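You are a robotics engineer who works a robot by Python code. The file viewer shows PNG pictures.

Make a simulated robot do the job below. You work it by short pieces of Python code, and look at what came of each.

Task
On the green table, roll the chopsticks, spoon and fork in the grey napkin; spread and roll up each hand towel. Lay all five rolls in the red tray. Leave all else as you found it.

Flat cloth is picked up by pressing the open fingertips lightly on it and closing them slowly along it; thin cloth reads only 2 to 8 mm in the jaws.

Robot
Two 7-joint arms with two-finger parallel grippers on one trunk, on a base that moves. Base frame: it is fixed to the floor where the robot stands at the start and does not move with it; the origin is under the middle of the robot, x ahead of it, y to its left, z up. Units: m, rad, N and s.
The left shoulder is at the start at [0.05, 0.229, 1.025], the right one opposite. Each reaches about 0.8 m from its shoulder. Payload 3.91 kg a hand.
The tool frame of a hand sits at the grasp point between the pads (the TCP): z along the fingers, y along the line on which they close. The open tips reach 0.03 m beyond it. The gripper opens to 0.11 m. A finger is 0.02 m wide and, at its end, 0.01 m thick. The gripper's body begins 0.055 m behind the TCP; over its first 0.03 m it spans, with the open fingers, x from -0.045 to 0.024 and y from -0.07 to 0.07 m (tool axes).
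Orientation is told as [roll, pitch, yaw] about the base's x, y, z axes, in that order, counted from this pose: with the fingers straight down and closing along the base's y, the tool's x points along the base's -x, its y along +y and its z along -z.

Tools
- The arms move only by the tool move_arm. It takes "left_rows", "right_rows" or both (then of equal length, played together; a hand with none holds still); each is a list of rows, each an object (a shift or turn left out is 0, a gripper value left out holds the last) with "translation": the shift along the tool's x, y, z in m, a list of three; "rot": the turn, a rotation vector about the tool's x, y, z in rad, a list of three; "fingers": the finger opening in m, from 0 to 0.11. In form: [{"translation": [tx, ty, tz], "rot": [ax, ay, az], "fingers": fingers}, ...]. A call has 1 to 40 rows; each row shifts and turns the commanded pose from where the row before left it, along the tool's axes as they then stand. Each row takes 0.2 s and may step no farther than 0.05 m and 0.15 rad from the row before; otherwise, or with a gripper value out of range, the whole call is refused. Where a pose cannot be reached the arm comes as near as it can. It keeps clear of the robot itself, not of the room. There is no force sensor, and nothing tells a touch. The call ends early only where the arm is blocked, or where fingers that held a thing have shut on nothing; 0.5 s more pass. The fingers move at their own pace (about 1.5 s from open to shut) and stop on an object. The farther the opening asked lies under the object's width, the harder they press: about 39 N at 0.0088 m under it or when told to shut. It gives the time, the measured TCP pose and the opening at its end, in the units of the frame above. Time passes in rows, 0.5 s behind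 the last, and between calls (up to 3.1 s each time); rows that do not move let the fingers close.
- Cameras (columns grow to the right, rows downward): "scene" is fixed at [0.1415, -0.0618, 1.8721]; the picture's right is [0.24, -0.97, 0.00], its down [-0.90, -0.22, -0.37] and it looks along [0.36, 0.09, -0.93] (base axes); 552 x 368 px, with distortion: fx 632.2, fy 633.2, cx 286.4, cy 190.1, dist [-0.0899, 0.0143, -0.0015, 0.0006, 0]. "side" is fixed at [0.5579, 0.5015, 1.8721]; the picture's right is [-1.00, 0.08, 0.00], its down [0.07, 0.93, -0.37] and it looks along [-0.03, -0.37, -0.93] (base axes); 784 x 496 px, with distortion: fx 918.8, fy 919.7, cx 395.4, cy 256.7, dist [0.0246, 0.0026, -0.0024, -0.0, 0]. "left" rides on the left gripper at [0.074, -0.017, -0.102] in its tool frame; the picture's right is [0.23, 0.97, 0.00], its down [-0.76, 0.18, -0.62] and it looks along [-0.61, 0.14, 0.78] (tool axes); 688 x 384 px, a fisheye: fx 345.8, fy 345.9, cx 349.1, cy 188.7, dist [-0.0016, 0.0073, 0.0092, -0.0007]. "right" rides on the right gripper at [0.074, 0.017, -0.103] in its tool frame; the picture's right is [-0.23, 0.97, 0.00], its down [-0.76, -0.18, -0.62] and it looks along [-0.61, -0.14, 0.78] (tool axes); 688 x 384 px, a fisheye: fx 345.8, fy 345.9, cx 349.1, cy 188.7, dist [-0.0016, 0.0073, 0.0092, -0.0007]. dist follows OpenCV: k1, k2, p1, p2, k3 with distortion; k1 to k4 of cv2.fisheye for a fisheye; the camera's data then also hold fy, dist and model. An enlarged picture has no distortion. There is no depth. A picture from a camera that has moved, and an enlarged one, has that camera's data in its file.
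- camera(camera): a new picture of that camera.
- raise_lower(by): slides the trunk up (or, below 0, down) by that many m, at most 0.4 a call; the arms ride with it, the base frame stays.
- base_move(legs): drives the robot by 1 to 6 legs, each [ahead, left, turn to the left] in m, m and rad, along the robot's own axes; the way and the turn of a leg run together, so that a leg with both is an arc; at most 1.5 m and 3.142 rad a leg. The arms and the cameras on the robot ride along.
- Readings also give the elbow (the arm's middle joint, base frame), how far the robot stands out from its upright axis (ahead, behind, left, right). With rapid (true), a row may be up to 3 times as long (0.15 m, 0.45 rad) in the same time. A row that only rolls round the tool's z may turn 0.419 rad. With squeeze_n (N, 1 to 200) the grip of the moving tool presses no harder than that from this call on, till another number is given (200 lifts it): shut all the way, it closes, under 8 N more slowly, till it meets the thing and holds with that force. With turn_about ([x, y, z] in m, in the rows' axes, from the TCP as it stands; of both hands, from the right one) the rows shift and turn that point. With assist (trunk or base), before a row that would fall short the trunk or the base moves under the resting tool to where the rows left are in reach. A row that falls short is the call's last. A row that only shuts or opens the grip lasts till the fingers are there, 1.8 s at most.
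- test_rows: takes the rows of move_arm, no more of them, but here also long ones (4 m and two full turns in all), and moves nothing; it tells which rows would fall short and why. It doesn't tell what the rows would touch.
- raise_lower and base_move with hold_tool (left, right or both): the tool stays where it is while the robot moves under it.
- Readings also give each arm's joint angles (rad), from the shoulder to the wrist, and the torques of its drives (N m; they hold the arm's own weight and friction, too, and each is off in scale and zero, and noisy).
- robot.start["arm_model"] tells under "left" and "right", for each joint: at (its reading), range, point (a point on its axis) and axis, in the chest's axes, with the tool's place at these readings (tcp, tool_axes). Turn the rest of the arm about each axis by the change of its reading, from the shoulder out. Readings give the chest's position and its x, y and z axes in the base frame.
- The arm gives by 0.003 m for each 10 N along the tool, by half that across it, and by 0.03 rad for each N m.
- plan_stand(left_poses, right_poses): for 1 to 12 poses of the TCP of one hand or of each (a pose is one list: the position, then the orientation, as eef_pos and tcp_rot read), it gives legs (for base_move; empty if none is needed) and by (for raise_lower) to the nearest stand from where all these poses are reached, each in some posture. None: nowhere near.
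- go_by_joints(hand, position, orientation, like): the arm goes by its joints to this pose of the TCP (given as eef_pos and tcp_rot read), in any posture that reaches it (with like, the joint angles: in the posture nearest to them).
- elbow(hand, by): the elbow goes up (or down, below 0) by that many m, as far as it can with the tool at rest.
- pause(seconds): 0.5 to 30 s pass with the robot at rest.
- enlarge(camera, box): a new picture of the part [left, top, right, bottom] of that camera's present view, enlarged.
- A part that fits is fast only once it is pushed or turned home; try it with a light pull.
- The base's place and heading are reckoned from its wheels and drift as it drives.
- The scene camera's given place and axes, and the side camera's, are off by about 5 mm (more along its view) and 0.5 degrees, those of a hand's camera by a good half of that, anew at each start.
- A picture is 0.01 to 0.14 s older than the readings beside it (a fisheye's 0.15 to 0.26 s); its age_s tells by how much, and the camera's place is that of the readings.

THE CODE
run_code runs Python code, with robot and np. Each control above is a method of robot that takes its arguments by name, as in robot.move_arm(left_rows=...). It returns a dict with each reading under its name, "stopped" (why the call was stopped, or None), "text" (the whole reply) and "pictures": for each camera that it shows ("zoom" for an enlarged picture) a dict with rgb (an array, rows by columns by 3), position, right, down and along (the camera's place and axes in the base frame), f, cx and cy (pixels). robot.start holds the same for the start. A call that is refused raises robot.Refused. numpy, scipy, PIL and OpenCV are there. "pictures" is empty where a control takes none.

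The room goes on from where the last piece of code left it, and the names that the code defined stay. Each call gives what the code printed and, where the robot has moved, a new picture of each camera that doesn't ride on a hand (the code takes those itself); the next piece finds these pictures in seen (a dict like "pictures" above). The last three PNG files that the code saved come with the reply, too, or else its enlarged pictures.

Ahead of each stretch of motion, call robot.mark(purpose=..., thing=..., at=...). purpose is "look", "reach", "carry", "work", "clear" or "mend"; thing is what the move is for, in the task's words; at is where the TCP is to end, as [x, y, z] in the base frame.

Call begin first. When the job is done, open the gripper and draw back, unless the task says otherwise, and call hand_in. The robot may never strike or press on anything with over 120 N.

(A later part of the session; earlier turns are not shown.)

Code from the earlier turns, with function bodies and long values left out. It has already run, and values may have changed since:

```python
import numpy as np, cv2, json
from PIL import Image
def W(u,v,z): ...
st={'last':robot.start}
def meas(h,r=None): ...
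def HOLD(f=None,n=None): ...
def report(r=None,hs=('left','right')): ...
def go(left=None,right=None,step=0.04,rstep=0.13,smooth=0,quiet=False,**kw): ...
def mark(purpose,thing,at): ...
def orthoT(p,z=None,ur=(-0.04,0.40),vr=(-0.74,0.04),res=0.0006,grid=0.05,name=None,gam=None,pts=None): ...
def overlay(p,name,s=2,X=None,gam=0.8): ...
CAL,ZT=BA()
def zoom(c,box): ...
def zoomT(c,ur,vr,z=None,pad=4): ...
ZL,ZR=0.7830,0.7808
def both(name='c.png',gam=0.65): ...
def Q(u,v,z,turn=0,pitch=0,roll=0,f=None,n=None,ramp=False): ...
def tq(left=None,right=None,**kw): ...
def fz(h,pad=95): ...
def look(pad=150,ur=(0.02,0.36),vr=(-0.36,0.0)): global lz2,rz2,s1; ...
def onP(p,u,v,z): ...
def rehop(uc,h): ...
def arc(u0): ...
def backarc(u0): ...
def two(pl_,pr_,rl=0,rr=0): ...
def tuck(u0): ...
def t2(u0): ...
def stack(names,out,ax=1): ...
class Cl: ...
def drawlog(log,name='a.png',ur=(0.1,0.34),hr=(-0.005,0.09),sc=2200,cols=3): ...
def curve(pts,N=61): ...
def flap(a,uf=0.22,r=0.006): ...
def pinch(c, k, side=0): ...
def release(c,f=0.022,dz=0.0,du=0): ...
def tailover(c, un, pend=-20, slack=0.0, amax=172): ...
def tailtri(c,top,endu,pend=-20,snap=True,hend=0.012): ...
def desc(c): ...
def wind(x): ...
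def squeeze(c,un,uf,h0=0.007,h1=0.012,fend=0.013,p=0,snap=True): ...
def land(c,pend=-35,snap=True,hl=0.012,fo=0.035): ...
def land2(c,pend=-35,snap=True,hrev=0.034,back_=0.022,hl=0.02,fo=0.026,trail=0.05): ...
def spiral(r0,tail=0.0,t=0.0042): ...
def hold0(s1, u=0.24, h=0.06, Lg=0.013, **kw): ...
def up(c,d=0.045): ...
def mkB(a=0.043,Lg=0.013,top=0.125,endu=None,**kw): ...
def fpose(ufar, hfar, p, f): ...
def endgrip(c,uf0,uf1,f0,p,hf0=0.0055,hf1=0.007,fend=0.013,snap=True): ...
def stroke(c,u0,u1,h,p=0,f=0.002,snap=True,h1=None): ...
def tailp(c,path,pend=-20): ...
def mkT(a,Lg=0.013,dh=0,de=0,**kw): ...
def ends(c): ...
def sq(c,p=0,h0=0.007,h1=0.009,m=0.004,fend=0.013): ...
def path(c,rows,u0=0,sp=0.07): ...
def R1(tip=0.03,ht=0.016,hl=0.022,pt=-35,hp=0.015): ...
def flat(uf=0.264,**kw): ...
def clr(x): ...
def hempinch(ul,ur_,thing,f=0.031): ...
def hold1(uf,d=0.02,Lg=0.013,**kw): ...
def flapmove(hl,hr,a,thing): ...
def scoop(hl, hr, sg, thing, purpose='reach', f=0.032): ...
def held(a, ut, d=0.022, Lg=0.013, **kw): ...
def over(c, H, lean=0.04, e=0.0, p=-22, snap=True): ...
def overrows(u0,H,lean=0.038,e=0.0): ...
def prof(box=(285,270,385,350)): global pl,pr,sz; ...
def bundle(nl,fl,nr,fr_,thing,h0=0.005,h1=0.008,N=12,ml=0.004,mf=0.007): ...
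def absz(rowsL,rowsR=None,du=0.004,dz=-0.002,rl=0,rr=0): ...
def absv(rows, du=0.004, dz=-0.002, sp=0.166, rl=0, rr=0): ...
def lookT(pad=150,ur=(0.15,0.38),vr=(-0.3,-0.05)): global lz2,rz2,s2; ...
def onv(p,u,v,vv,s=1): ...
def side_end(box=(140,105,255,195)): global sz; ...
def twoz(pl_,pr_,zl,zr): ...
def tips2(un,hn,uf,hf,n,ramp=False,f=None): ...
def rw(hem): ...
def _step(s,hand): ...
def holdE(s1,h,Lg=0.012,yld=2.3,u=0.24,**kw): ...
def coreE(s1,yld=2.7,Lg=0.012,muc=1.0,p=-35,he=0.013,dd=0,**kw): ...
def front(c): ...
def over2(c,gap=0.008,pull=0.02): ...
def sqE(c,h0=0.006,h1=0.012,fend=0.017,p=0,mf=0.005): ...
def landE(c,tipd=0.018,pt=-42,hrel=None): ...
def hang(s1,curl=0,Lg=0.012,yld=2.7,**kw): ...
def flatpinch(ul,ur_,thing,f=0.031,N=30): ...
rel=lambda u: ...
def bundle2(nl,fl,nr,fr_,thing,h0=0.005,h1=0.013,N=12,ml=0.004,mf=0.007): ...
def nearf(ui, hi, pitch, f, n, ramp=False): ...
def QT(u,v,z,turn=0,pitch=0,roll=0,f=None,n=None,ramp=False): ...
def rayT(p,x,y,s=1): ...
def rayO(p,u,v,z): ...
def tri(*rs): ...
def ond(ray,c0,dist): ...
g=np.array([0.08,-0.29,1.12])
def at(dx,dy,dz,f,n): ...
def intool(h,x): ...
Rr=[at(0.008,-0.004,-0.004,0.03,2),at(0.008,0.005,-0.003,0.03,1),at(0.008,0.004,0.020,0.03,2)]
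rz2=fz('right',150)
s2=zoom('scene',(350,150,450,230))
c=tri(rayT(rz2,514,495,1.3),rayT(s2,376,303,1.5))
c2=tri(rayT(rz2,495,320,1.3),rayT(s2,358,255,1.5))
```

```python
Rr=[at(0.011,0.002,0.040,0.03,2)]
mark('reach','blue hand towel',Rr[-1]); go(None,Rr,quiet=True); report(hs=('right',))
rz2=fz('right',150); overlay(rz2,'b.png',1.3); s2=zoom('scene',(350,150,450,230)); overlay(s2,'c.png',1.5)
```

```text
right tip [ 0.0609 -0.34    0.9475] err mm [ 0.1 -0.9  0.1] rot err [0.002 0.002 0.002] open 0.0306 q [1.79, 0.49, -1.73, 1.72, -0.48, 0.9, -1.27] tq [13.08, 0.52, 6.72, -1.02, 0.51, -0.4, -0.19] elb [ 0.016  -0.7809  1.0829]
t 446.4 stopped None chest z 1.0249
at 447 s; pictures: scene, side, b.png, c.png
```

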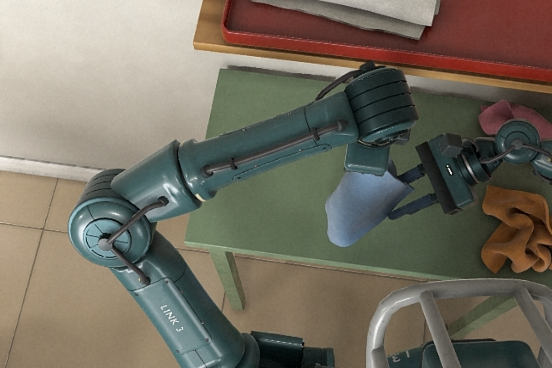

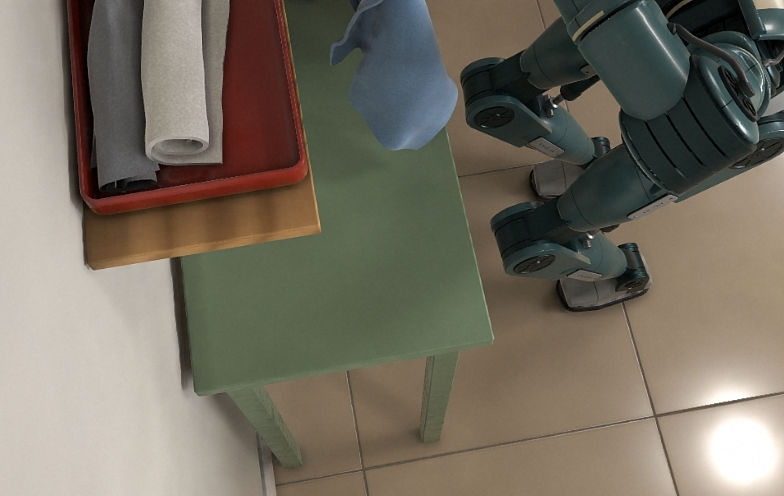

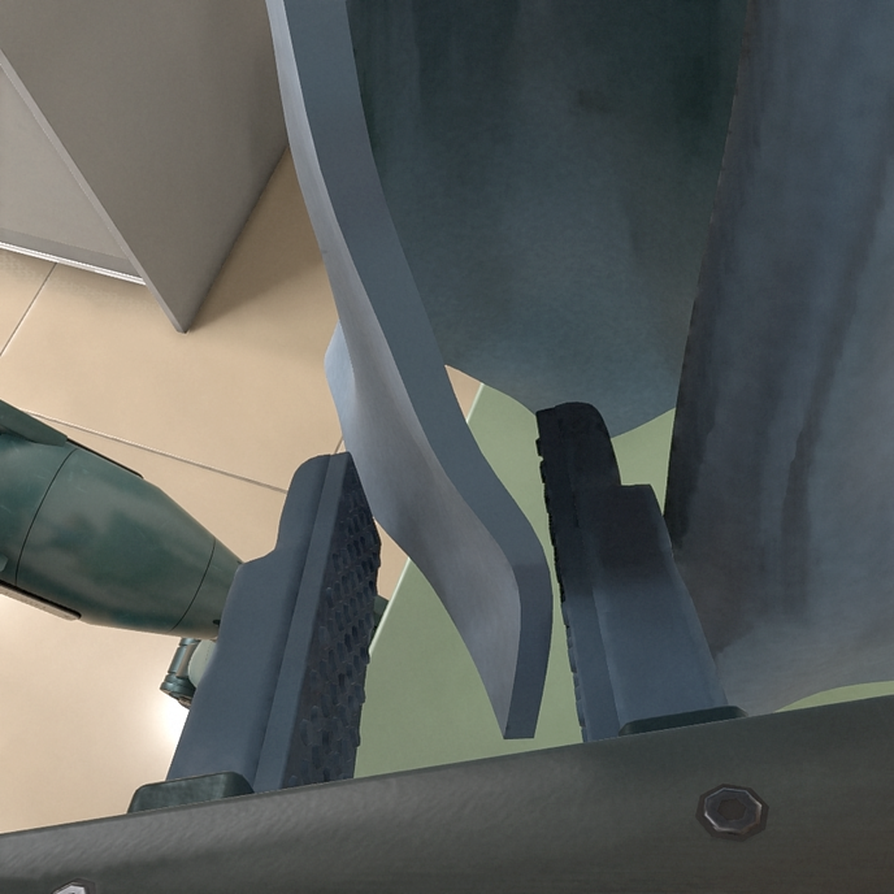

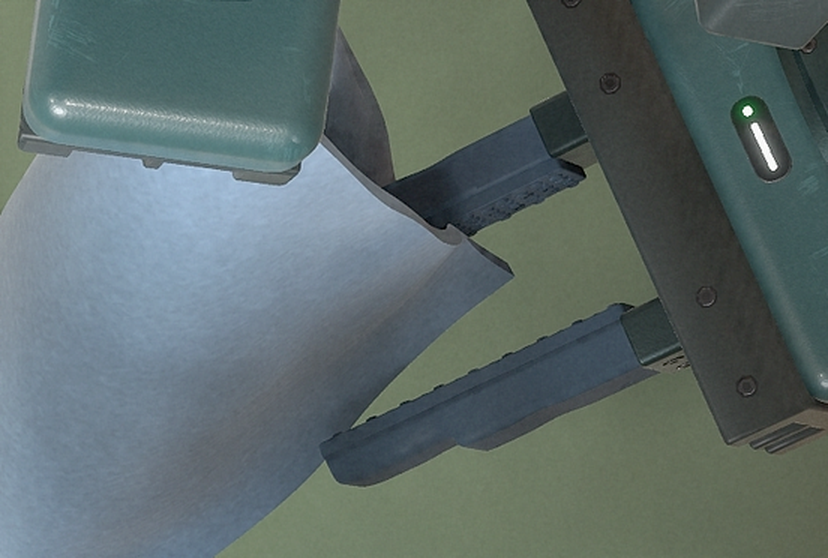

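```python
rz2=fz('right',150); s2=zoom('scene',(350,150,450,230)); overlay(s2,'c.png',1.5); overlay(rz2,'a.png',1.3)
c=tri(rayT(rz2,520,738,1.3),rayT(s2,510,270,1.5)); print(c,intool('right',c[0]))
```

```text
(array([ 0.0885, -0.3819,  0.9585]), [0.001, 0.001]) [-0.0174  0.0054 -0.0481]
at 449 s; pictures: c.png, a.png
```

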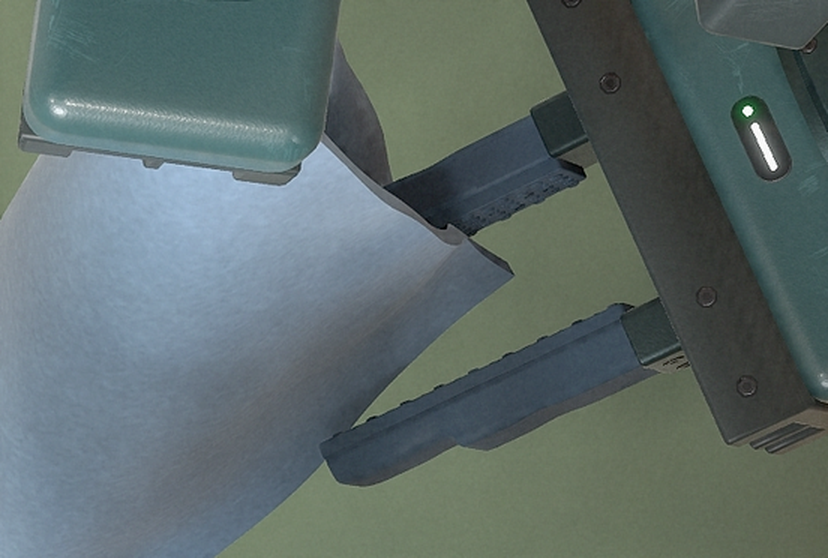

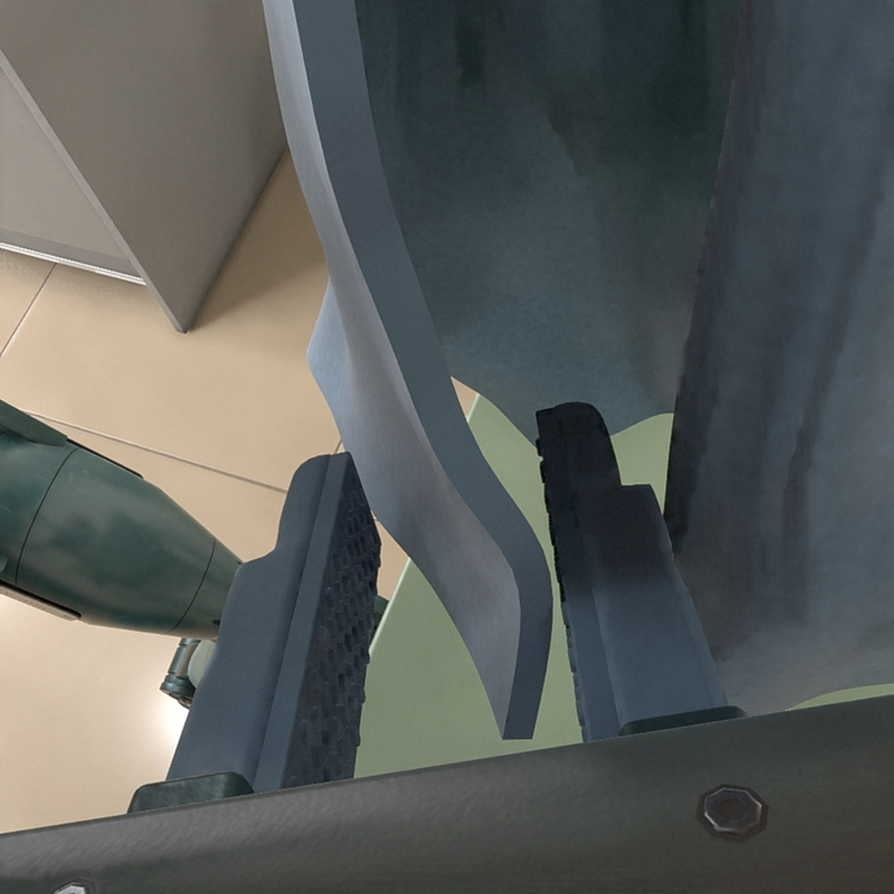

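```python
Rr=[at(0.004,0.002,0.019,0.028,2)]
mark('reach','blue hand towel',Rr[-1]); go(None,Rr,quiet=True); go(None,[HOLD(0.0,1)],squeeze_n=25)
rz2=fz('right',170); overlay(rz2,'b.png',1.3); s2=zoom('scene',(350,150,450,230)); overlay(s2,'c.png',1.5)
```

```text
right tip [ 0.0706 -0.3589  0.9525] err mm [-0.  -0.7 -0. ] rot err [0.003 0.001 0.   ] open 0.0029 q [1.78, 0.54, -1.71, 1.7, -0.47, 0.96, -1.29] tq [13.14, 0.56, 6.67, -0.92, 0.56, -0.31, -0.28] elb [ 0.0109 -0.7926  1.0809]
t 451.2 stopped None chest z 1.0249
at 452 s; pictures: scene, side, b.png, c.png
```

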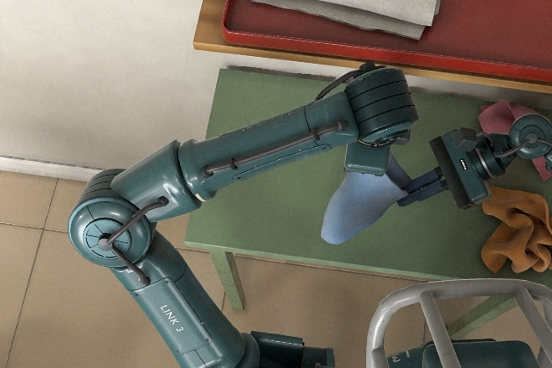

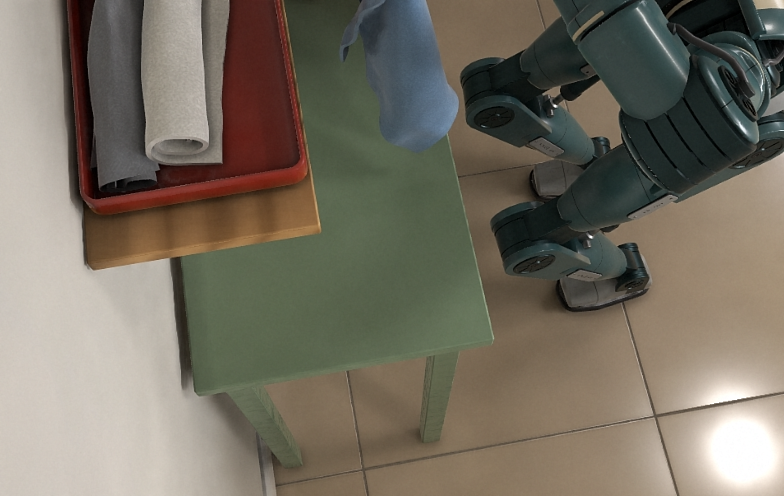

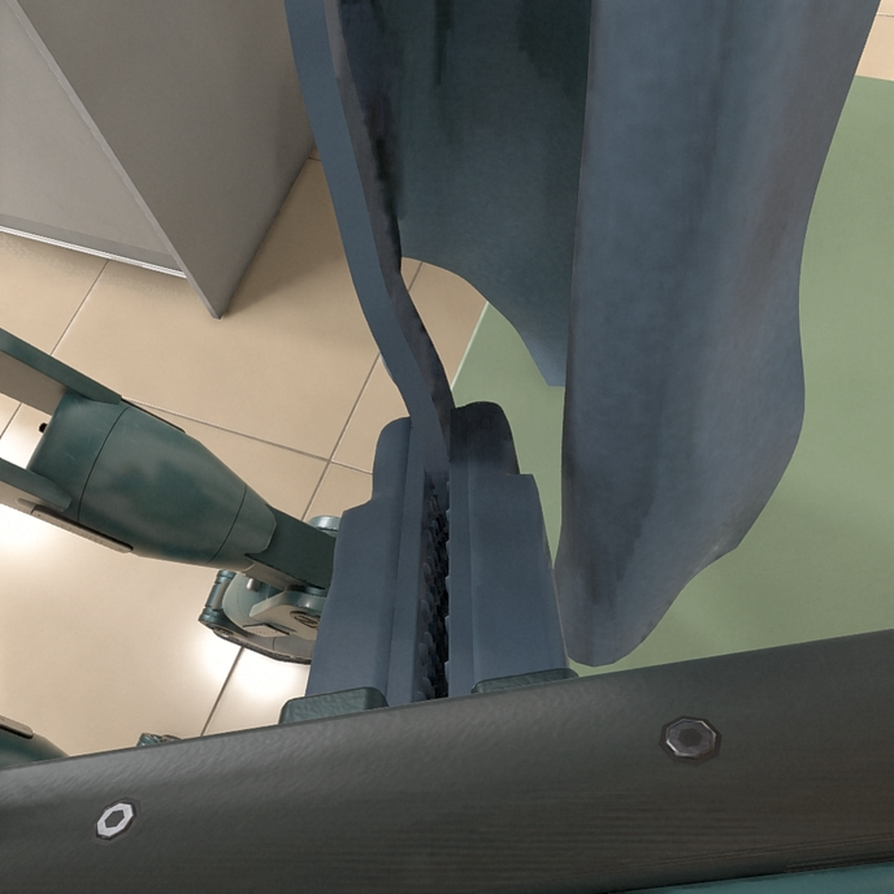

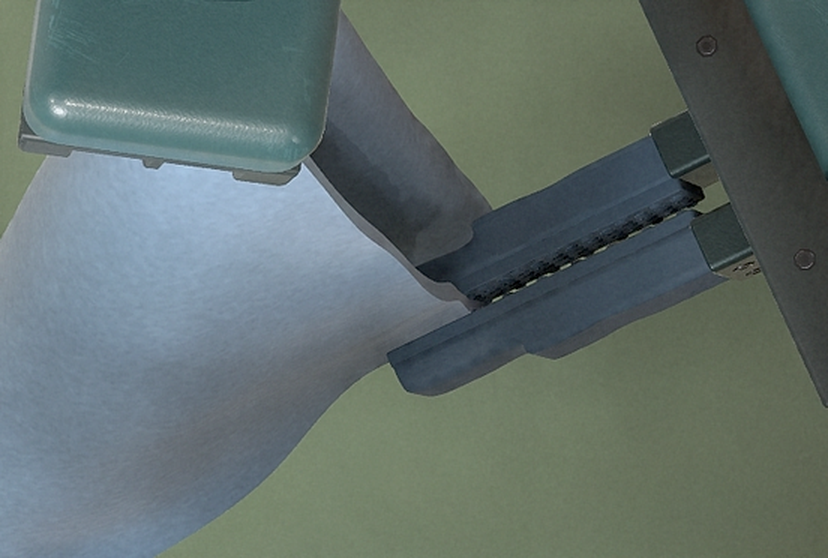

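```python
L=[QT(0.072,-0.285,1.108,0,-17,0,None,2),QT(0.06,-0.277,1.08,0,-15,2,None,3),QT(0.05,-0.272,1.055,0,-13,4,None,3)]
Rr=[Q(0.06,-0.385,0.965,13,-7,50,None,2),Q(0.054,-0.435,1.005,3,-11,31,None,3),Q(0.054,-0.470,1.045,0,-13,12,None,3)]
cl=[clr(x) for x in L+Rr]; print(cl); r=tq(L,Rr)
if 'every row' in r['text'] and min(cl)>0.01:
    mark('work','blue hand towel',Rr[-1]); go(L,Rr,quiet=True); report()
    pl,pr=both('a.png',0.8); sz=zoom('side',(300,0,480,200)); overlay(sz,'b.png',1.2); s1=zoom('scene',(330,130,530,290)); overlay(s1,'c.png',1.5)
```

```text
[0.133, 0.138, 0.14, 0.061, 0.117, 0.135]
9 every row is in reach
left tip [ 0.0495 -0.2719  1.055 ] err mm [-0.4  0.1  0. ] rot err [-0.     0.003 -0.001] open 0.003 q [2.48, 0.69, -1.77, 1.96, 2.13, -1.68, -0.34] tq [8.61, -1.5, 4.4, -3.9, -0.27, 0.0, -0.04] elb [-0.1064 -0.011   1.221 ]
right tip [ 0.0539 -0.4698  1.0443] err mm [-0.2  0.2 -0.7] rot err [ 0.001 -0.004 -0.003] open 0.0029 q [2.67, 0.51, -2.02, 1.95, -0.78, 1.18, -0.4] tq [7.76, 0.04, 3.57, -4.34, -0.32, -0.43, -0.14] elb [-0.1253 -0.7869  1.27  ]
t 455.4 stopped None chest z 1.0243
at 457 s; pictures: scene, side, a.png, b.png, c.png
```

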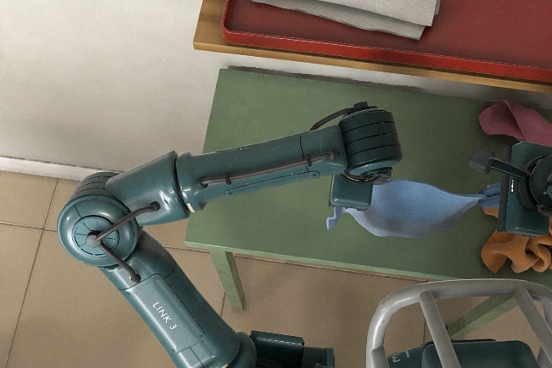

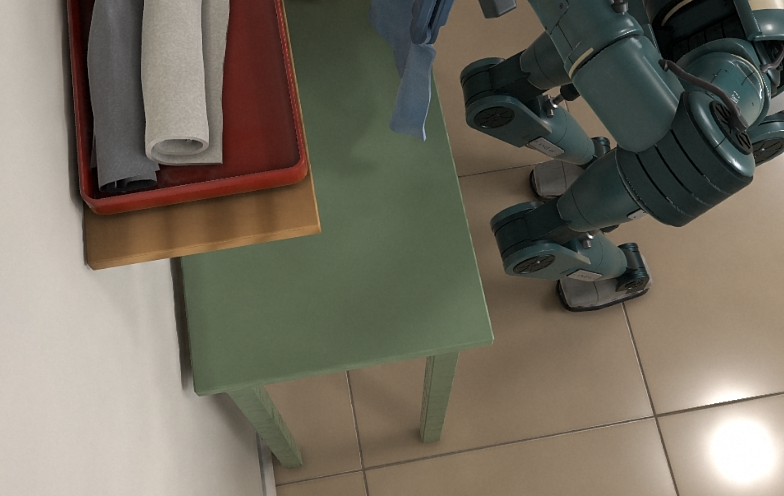

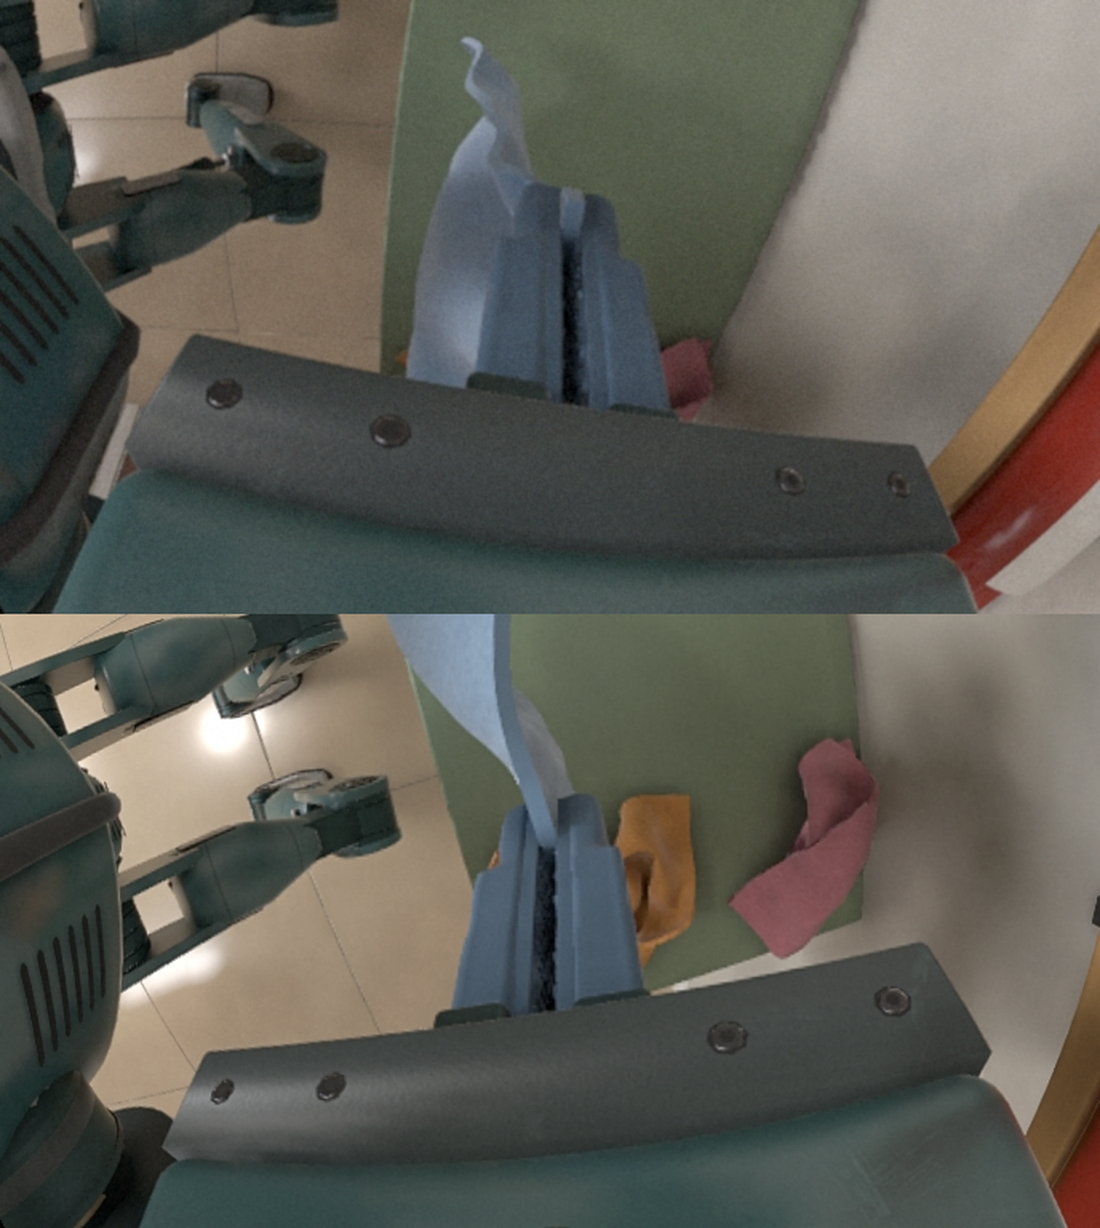

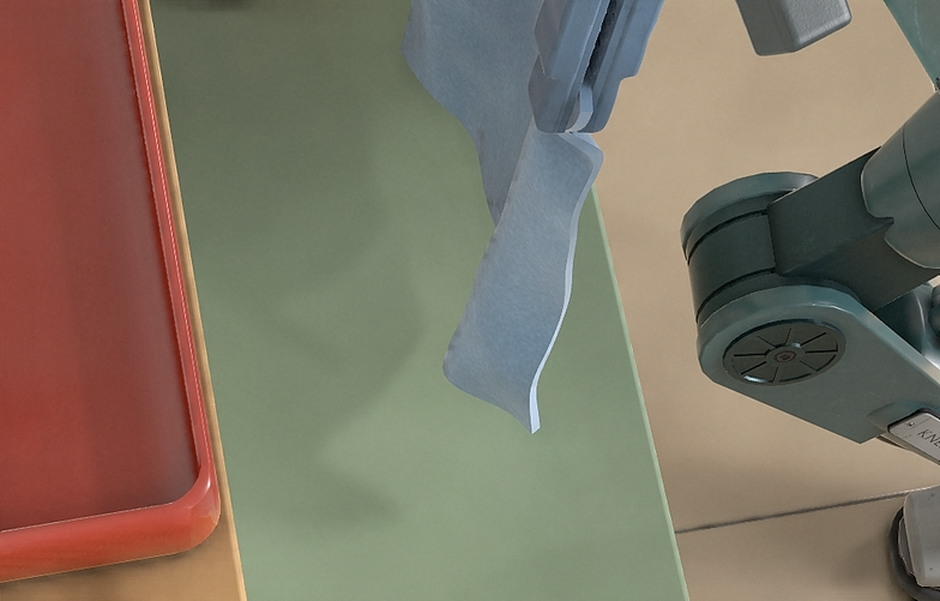

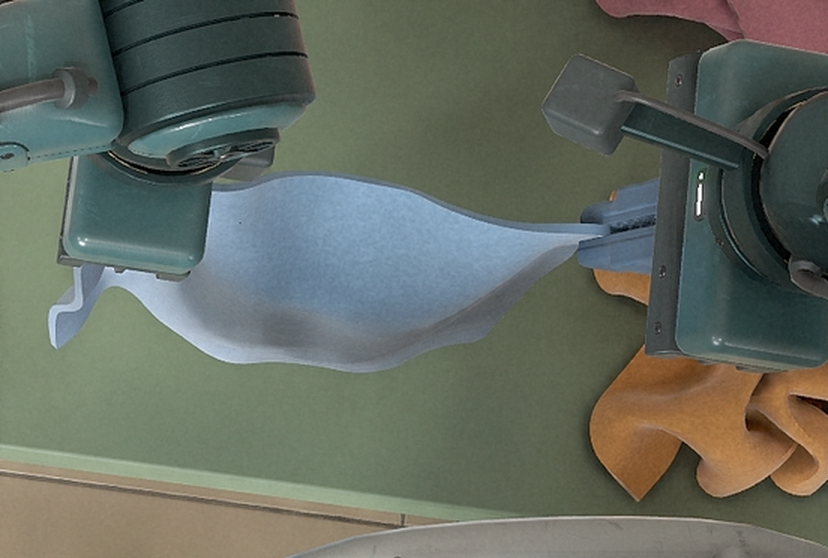

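```python
vl,vr=-0.263,-0.476
pth=[(0.042,0.243,-12,2),(0.052,0.222,-13,1),(0.097,0.180,-20,3),(0.166,0.112,-25,4),(0.223,0.056,-22,3),(0.262,0.014,-12,3)]
L=[QT(u+0.010*min(1,(0.243-h)/0.1),vl,ZL+h+0.008*min(1,h/0.1),0,pt,5,None,n) for u,h,pt,n in pth]
Rr=[QT(u+0.004,vr,ZR+h,0,pt,10,None,n) for u,h,pt,n in pth]
cl=[clr(x) for x in L+Rr]; print(cl); r=tq(L,Rr)
if 'every row' in r['text'] and min(cl)>0.01:
    mark('work','blue hand towel',Rr[-1]); go(L,Rr,quiet=True); report()
    pl,pr=both('b.png',0.8); s1=zoomT('scene',(0.0,0.36),(-0.55,-0.19)); orthoT(s1,ZT+0.003,(0.0,0.36),(-0.55,-0.19),0.0004,0.02,name='a.png',gam=0.8)
```

```text
[0.145, 0.136, 0.113, 0.059, 0.036, 0.063, 0.14, 0.134, 0.114, 0.067, 0.047, 0.068]
16 every row is in reach
left tip [ 0.2715 -0.2624  0.7991] err mm [-0.4  0.5  0.9] rot err [0.002 0.002 0.003] open 0.003 q [1.85, 0.42, -2.06, 1.38, 1.68, -1.2, -0.65] tq [16.51, 0.08, 5.91, -2.33, -0.16, -0.1, -0.08] elb [ 0.0185 -0.082   1.0959]
right tip [ 0.2664 -0.4758  0.7959] err mm [0.3 0.2 1.1] rot err [ 0.001 -0.003  0.005] open 0.0029 q [1.88, 0.29, -2.13, 1.35, -1.22, 0.94, -0.66] tq [16.09, 1.32, 5.37, -1.99, -0.1, -0.2, -0.27] elb [ 0.0303 -0.725   1.107 ]
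t 464.1 stopped None chest z 1.0248
at 464 s; pictures: scene, side, b.png, a.png
```

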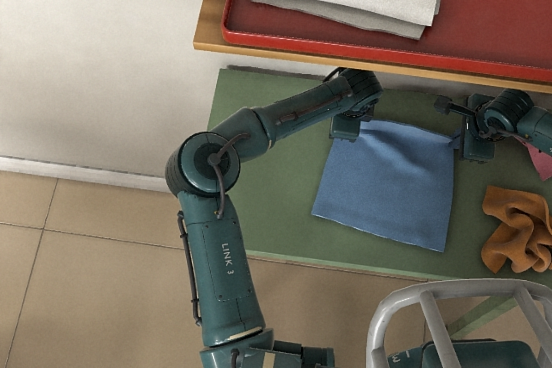

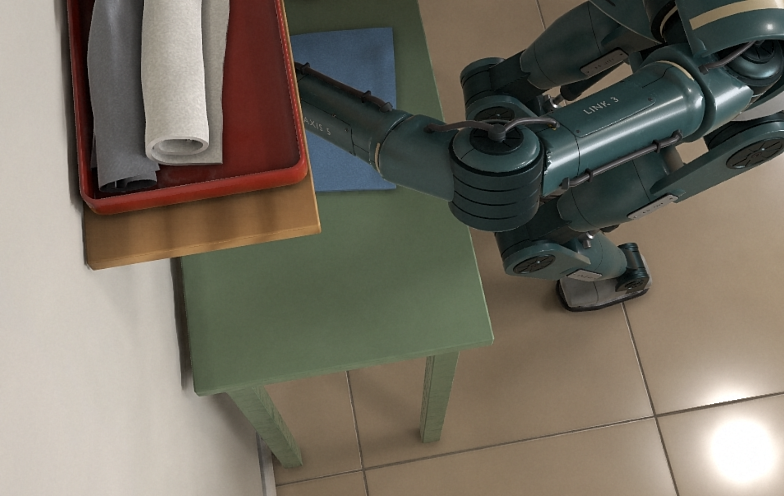

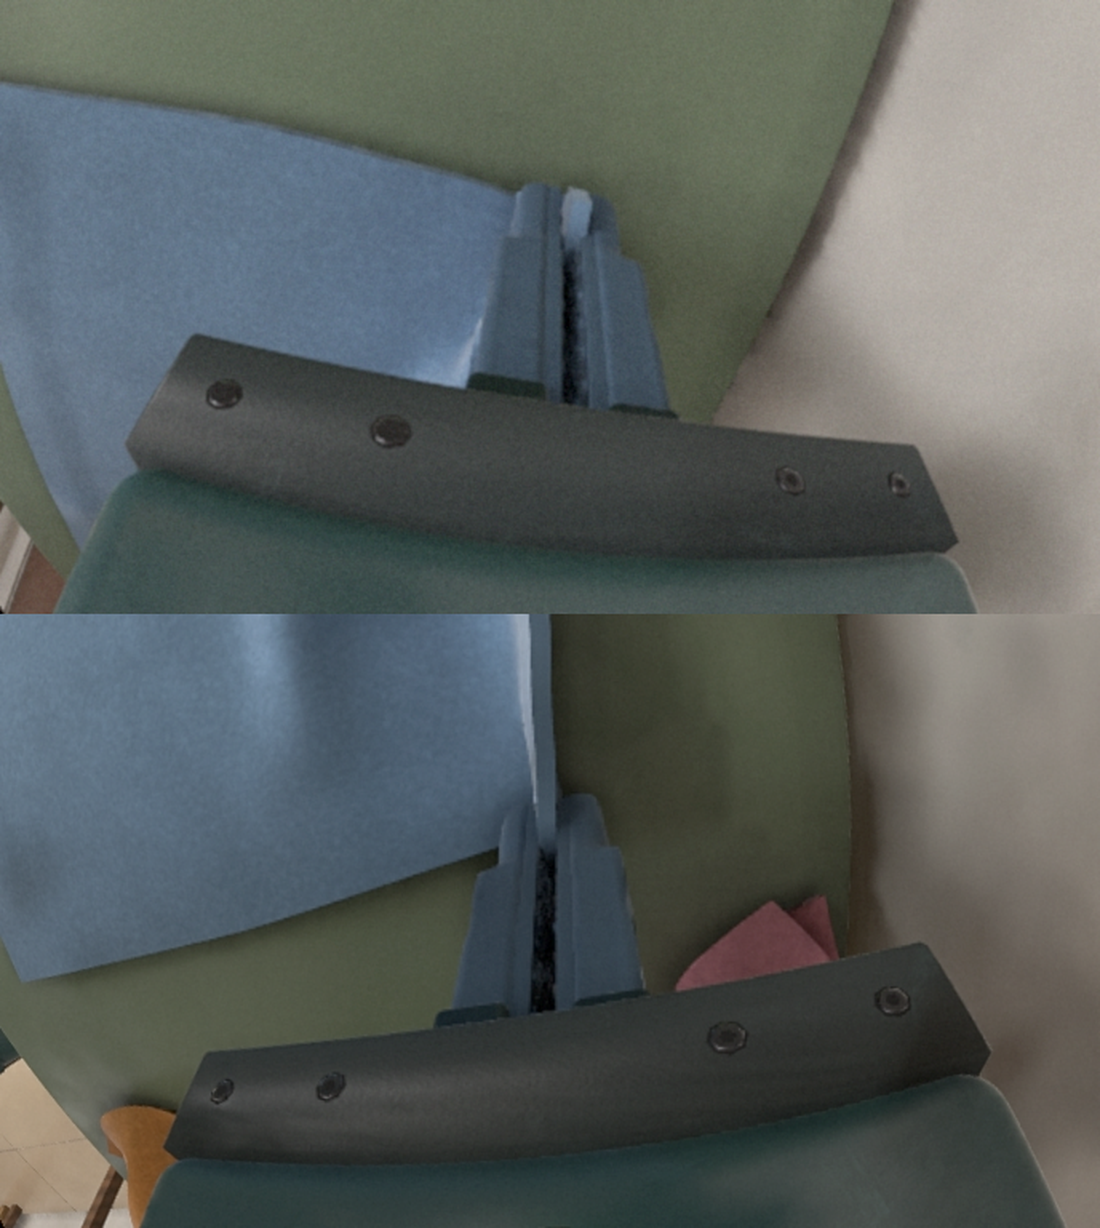

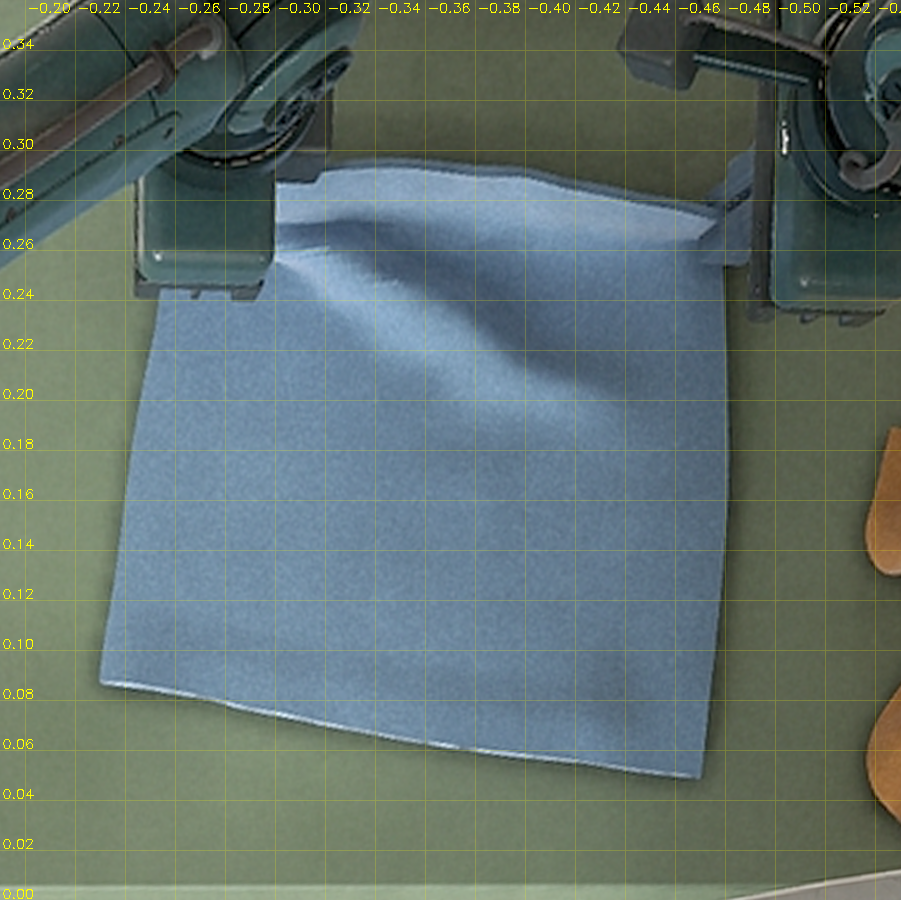

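```python
L=[QT(0.284,vl+0.002,ZL+0.013,0,-12,5,None,1),QT(0.290,vl+0.003,ZL+0.013,0,-12,5,0.02,2),QT(0.312,vl+0.004,ZL+0.012,0,-15,4,0.024,2),QT(0.305,vl,ZL+0.04,0,-16,3,0.03,1),QT(0.23,-0.275,ZL+0.055,-4,-10,1,0.031,2),QT(0.135,-0.278,ZL+0.05,-9,-2,0,0.031,3)]
Rr=[QT(0.269,vr,ZR+0.013,0,-12,10,None,1),QT(0.273,vr,ZR+0.013,0,-12,10,0.02,2),QT(0.298,vr,ZR+0.012,0,-15,8,0.024,2),QT(0.295,vr+0.003,ZR+0.042,0,-16,6,0.03,1),QT(0.215,-0.458,ZR+0.055,-4,-10,3,0.031,2),QT(0.112,-0.445,ZR+0.05,-9,-2,0,0.031,3)]
cl=[clr(x) for x in L+Rr]; print(cl); r=tq(L,Rr)
if 'every row' in r['text'] and min(cl)>0.008:
    mark('clear','blue hand towel',Rr[-1]); go(L,Rr,quiet=True,squeeze_n=200); report()
    pl,pr=both('b.png',0.8); s1=zoomT('scene',(0.0,0.36),(-0.55,-0.19)); orthoT(s1,ZT+0.003,(0.0,0.36),(-0.55,-0.19),0.0004,0.02,name='a.png',gam=0.8)
    a=orthoT(pl,ZL+0.003,(0.0,0.36),(-0.37,-0.19),0.0004,0.02,gam=0.8); b=orthoT(pr,ZR+0.003,(0.0,0.36),(-0.55,-0.35),0.0004,0.02,gam=0.8); Image.fromarray(np.hstack([a,b])).save('c.png')
```

```text
[0.065, 0.065, 0.068, 0.041, 0.02, 0.044, 0.069, 0.069, 0.072, 0.042, 0.023, 0.062]
11 every row is in reach
left tip [ 0.1347 -0.2781  0.8339] err mm [-0.3 -0.1  0.9] rot err [ 0.001 -0.003  0.005] open 0.03 q [1.99, 0.63, -2.0, 1.85, 1.82, -1.3, -0.61] tq [12.74, -1.52, 6.13, -2.05, -0.02, -0.12, -0.07] elb [-0.0208 -0.026   1.123 ]
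right tip [ 0.1118 -0.4453  0.8318] err mm [-0.3 -0.4  1. ] rot err [ 0.004 -0.004  0.003] open 0.0298 q [2.12, 0.22, -2.13, 1.76, -1.11, 1.1, -0.13] tq [12.36, 2.38, 5.12, -2.79, -0.02, 0.06, -0.32] elb [ 0.0053 -0.7028  1.176 ]
t 466.9 stopped None chest z 1.0247
at 467 s; pictures: scene, side, b.png, a.png, c.png
```

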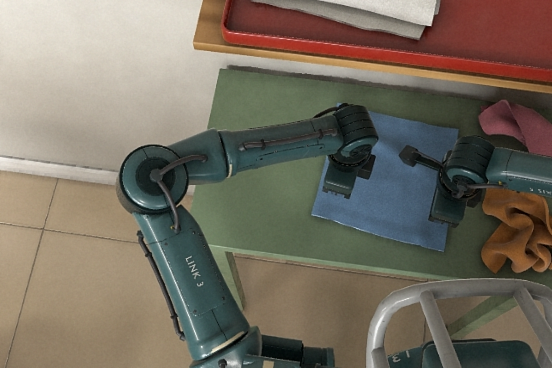

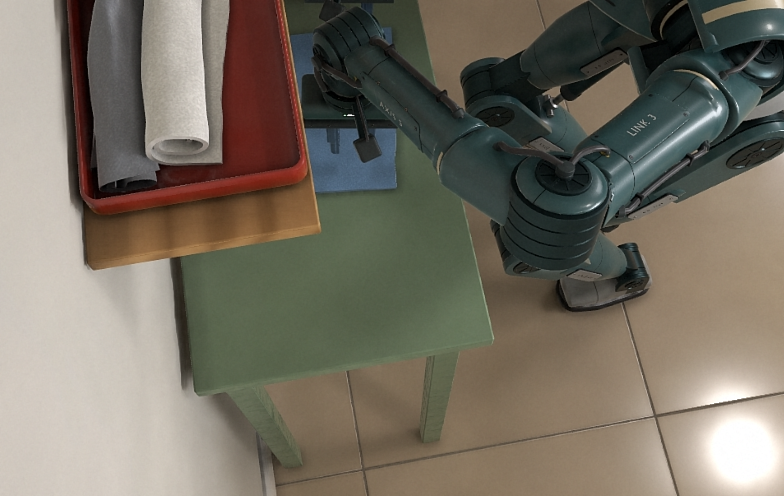

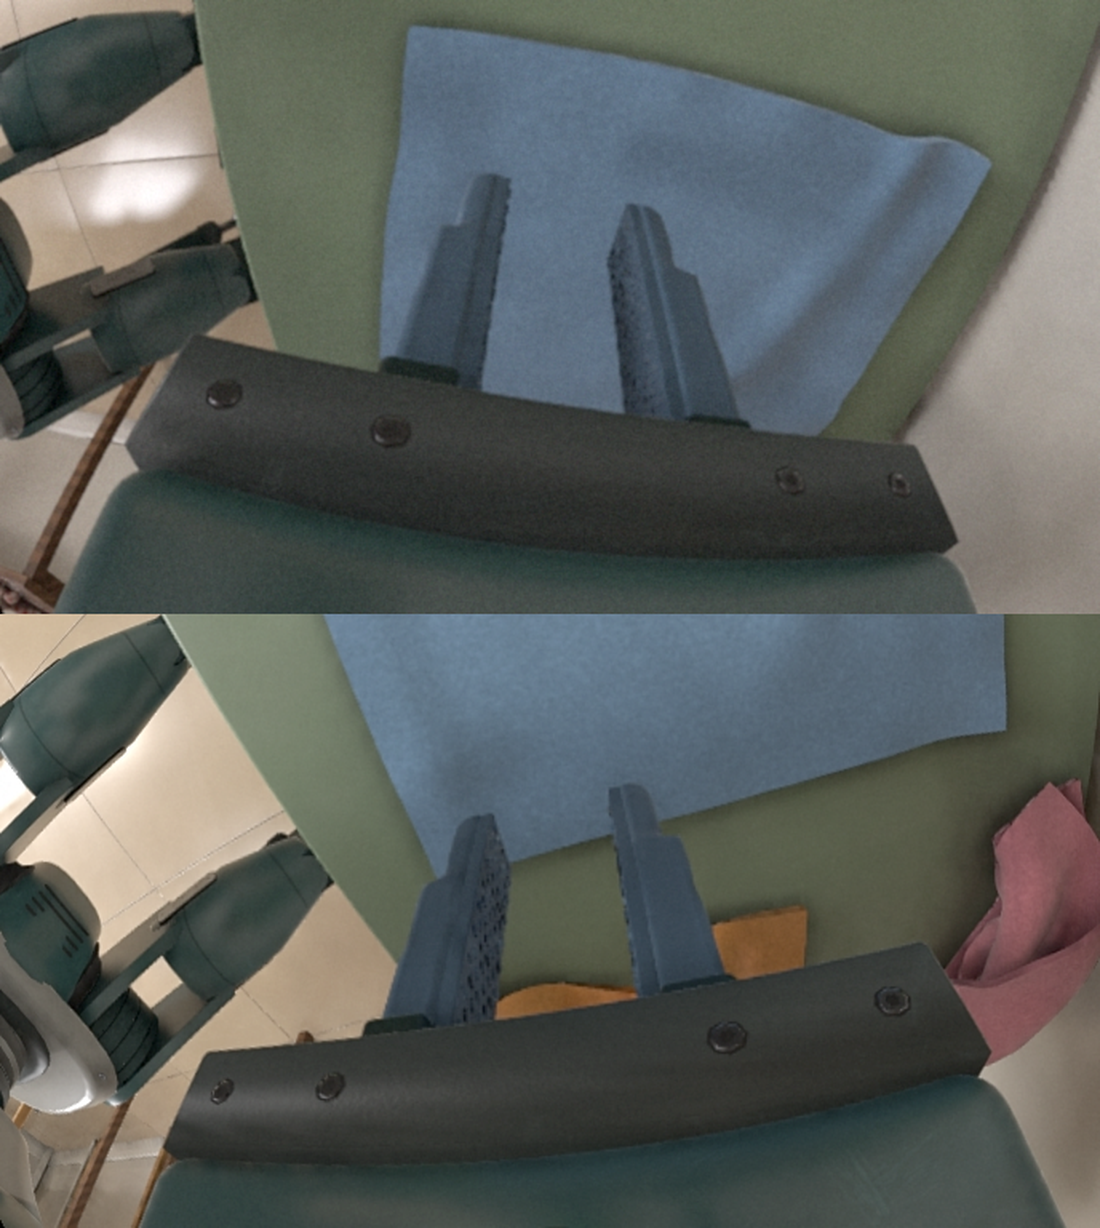

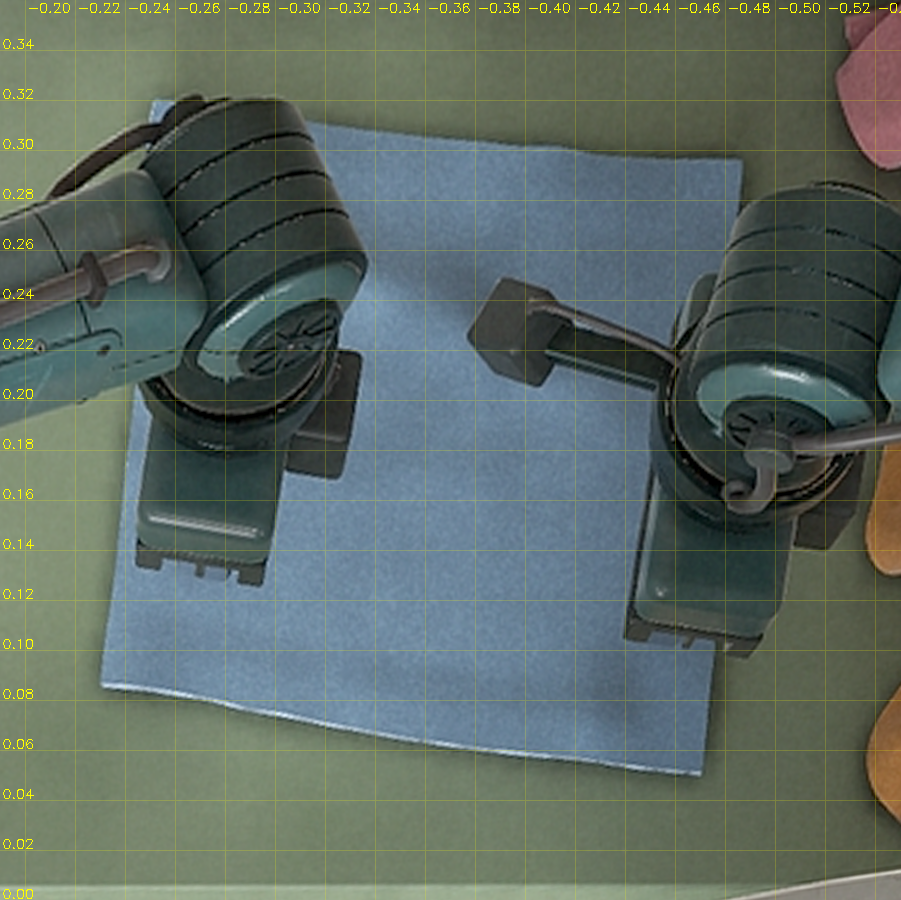

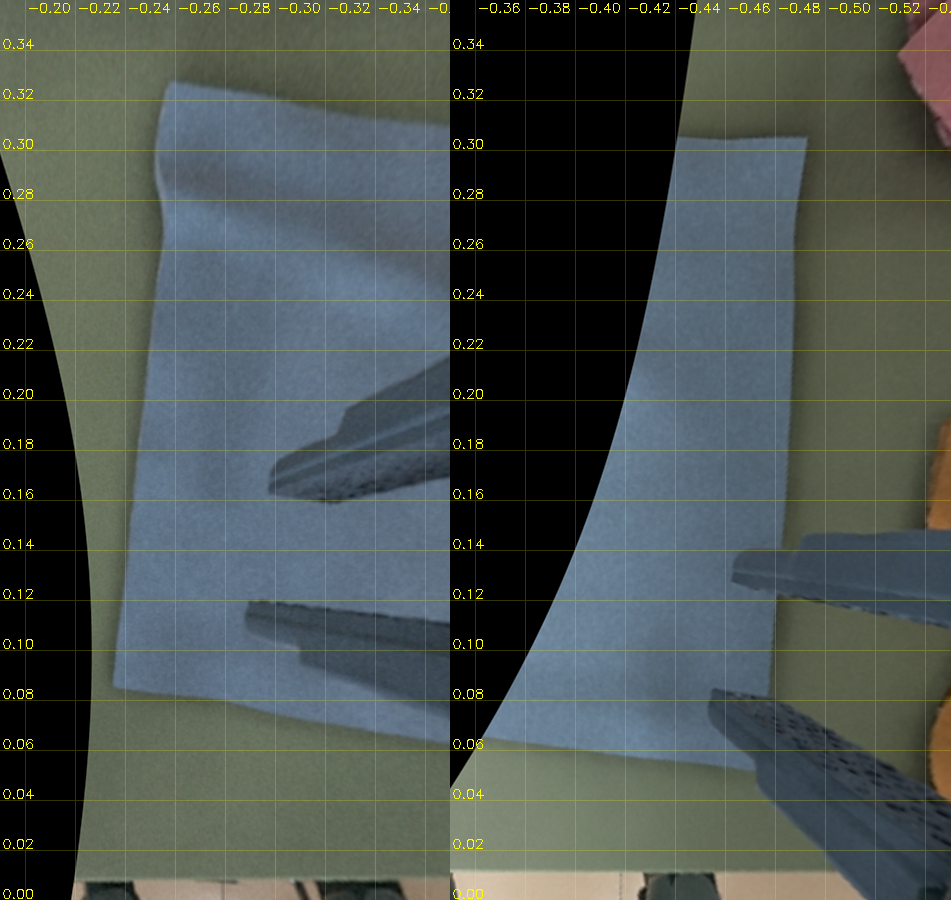

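```python
def pinch2(pl_,pr_,turn,thing,f=0.031,N=22):
    L=[QT(*pl_,ZL+0.016,turn,0.1,0,f,2),QT(*pl_,ZL+0.0003,turn,0.1,0,f,2)]
    Rr=[QT(*pr_,ZR+0.016,turn,0.4,0,f,2),QT(*pr_,ZR-0.0003,turn,0.4,0,f,2)]
    mark('reach',thing,L[-1]); go(L,Rr,quiet=True,squeeze_n=200); report()
    go([HOLD(0.0,1)],[HOLD(0.0,1)],squeeze_n=N)
st['last']=robot.pause(seconds=1.0)
pinch2((0.1195,-0.275),(0.0965,-0.442),-8.5,'blue hand towel')
look(150,ur=(0.0,0.36),vr=(-0.55,-0.19))
```

```text
left tip [ 0.119  -0.2755  0.7862] err mm [-0.5 -0.4  2.9] rot err [-0.003 -0.002  0.002] open 0.03 q [1.9, 0.64, -2.04, 1.88, 1.75, -1.24, -0.57] tq [11.32, -1.42, 4.63, -0.93, 0.0, 0.08, -0.03] elb [-0.0141 -0.0228  1.1001]
right tip [ 0.0964 -0.4419  0.7836] err mm [-0.2  0.2  3.1] rot err [-0.001 -0.002  0.001] open 0.0298 q [2.03, 0.18, -2.17, 1.77, -1.16, 1.03, -0.09] tq [10.29, 1.79, 4.21, -1.7, 0.07, -0.2, -0.2] elb [ 0.0205 -0.691   1.151 ]
t 469.3 stopped None chest z 1.0248
left tip [ 0.1192 -0.2755  0.7863] err mm [-0.4 -0.5  3. ] rot err [ 0.002 -0.002  0.003] open 0.004 q [1.91, 0.63, -2.06, 1.88, 1.76, -1.23, -0.57] tq [11.09, -1.15, 4.46, -1.03, -0.09, -0.06, -0.01] elb [-0.0144 -0.0249  1.1039]
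right tip [ 0.0965 -0.4414  0.7836] err mm [-0.   0.5  3.1] rot err [ 0.003 -0.002  0.002] open 0.0042 q [2.03, 0.18, -2.17, 1.77, -1.16, 1.03, -0.09] tq [11.49, 0.78, 3.65, -0.96, -0.12, -0.26, -0.25] elb [ 0.0204 -0.6921  1.151 ]
t 471.7 stopped None chest z 1.0247
at 472 s; pictures: scene, side, a.png, b.png, c.png
```

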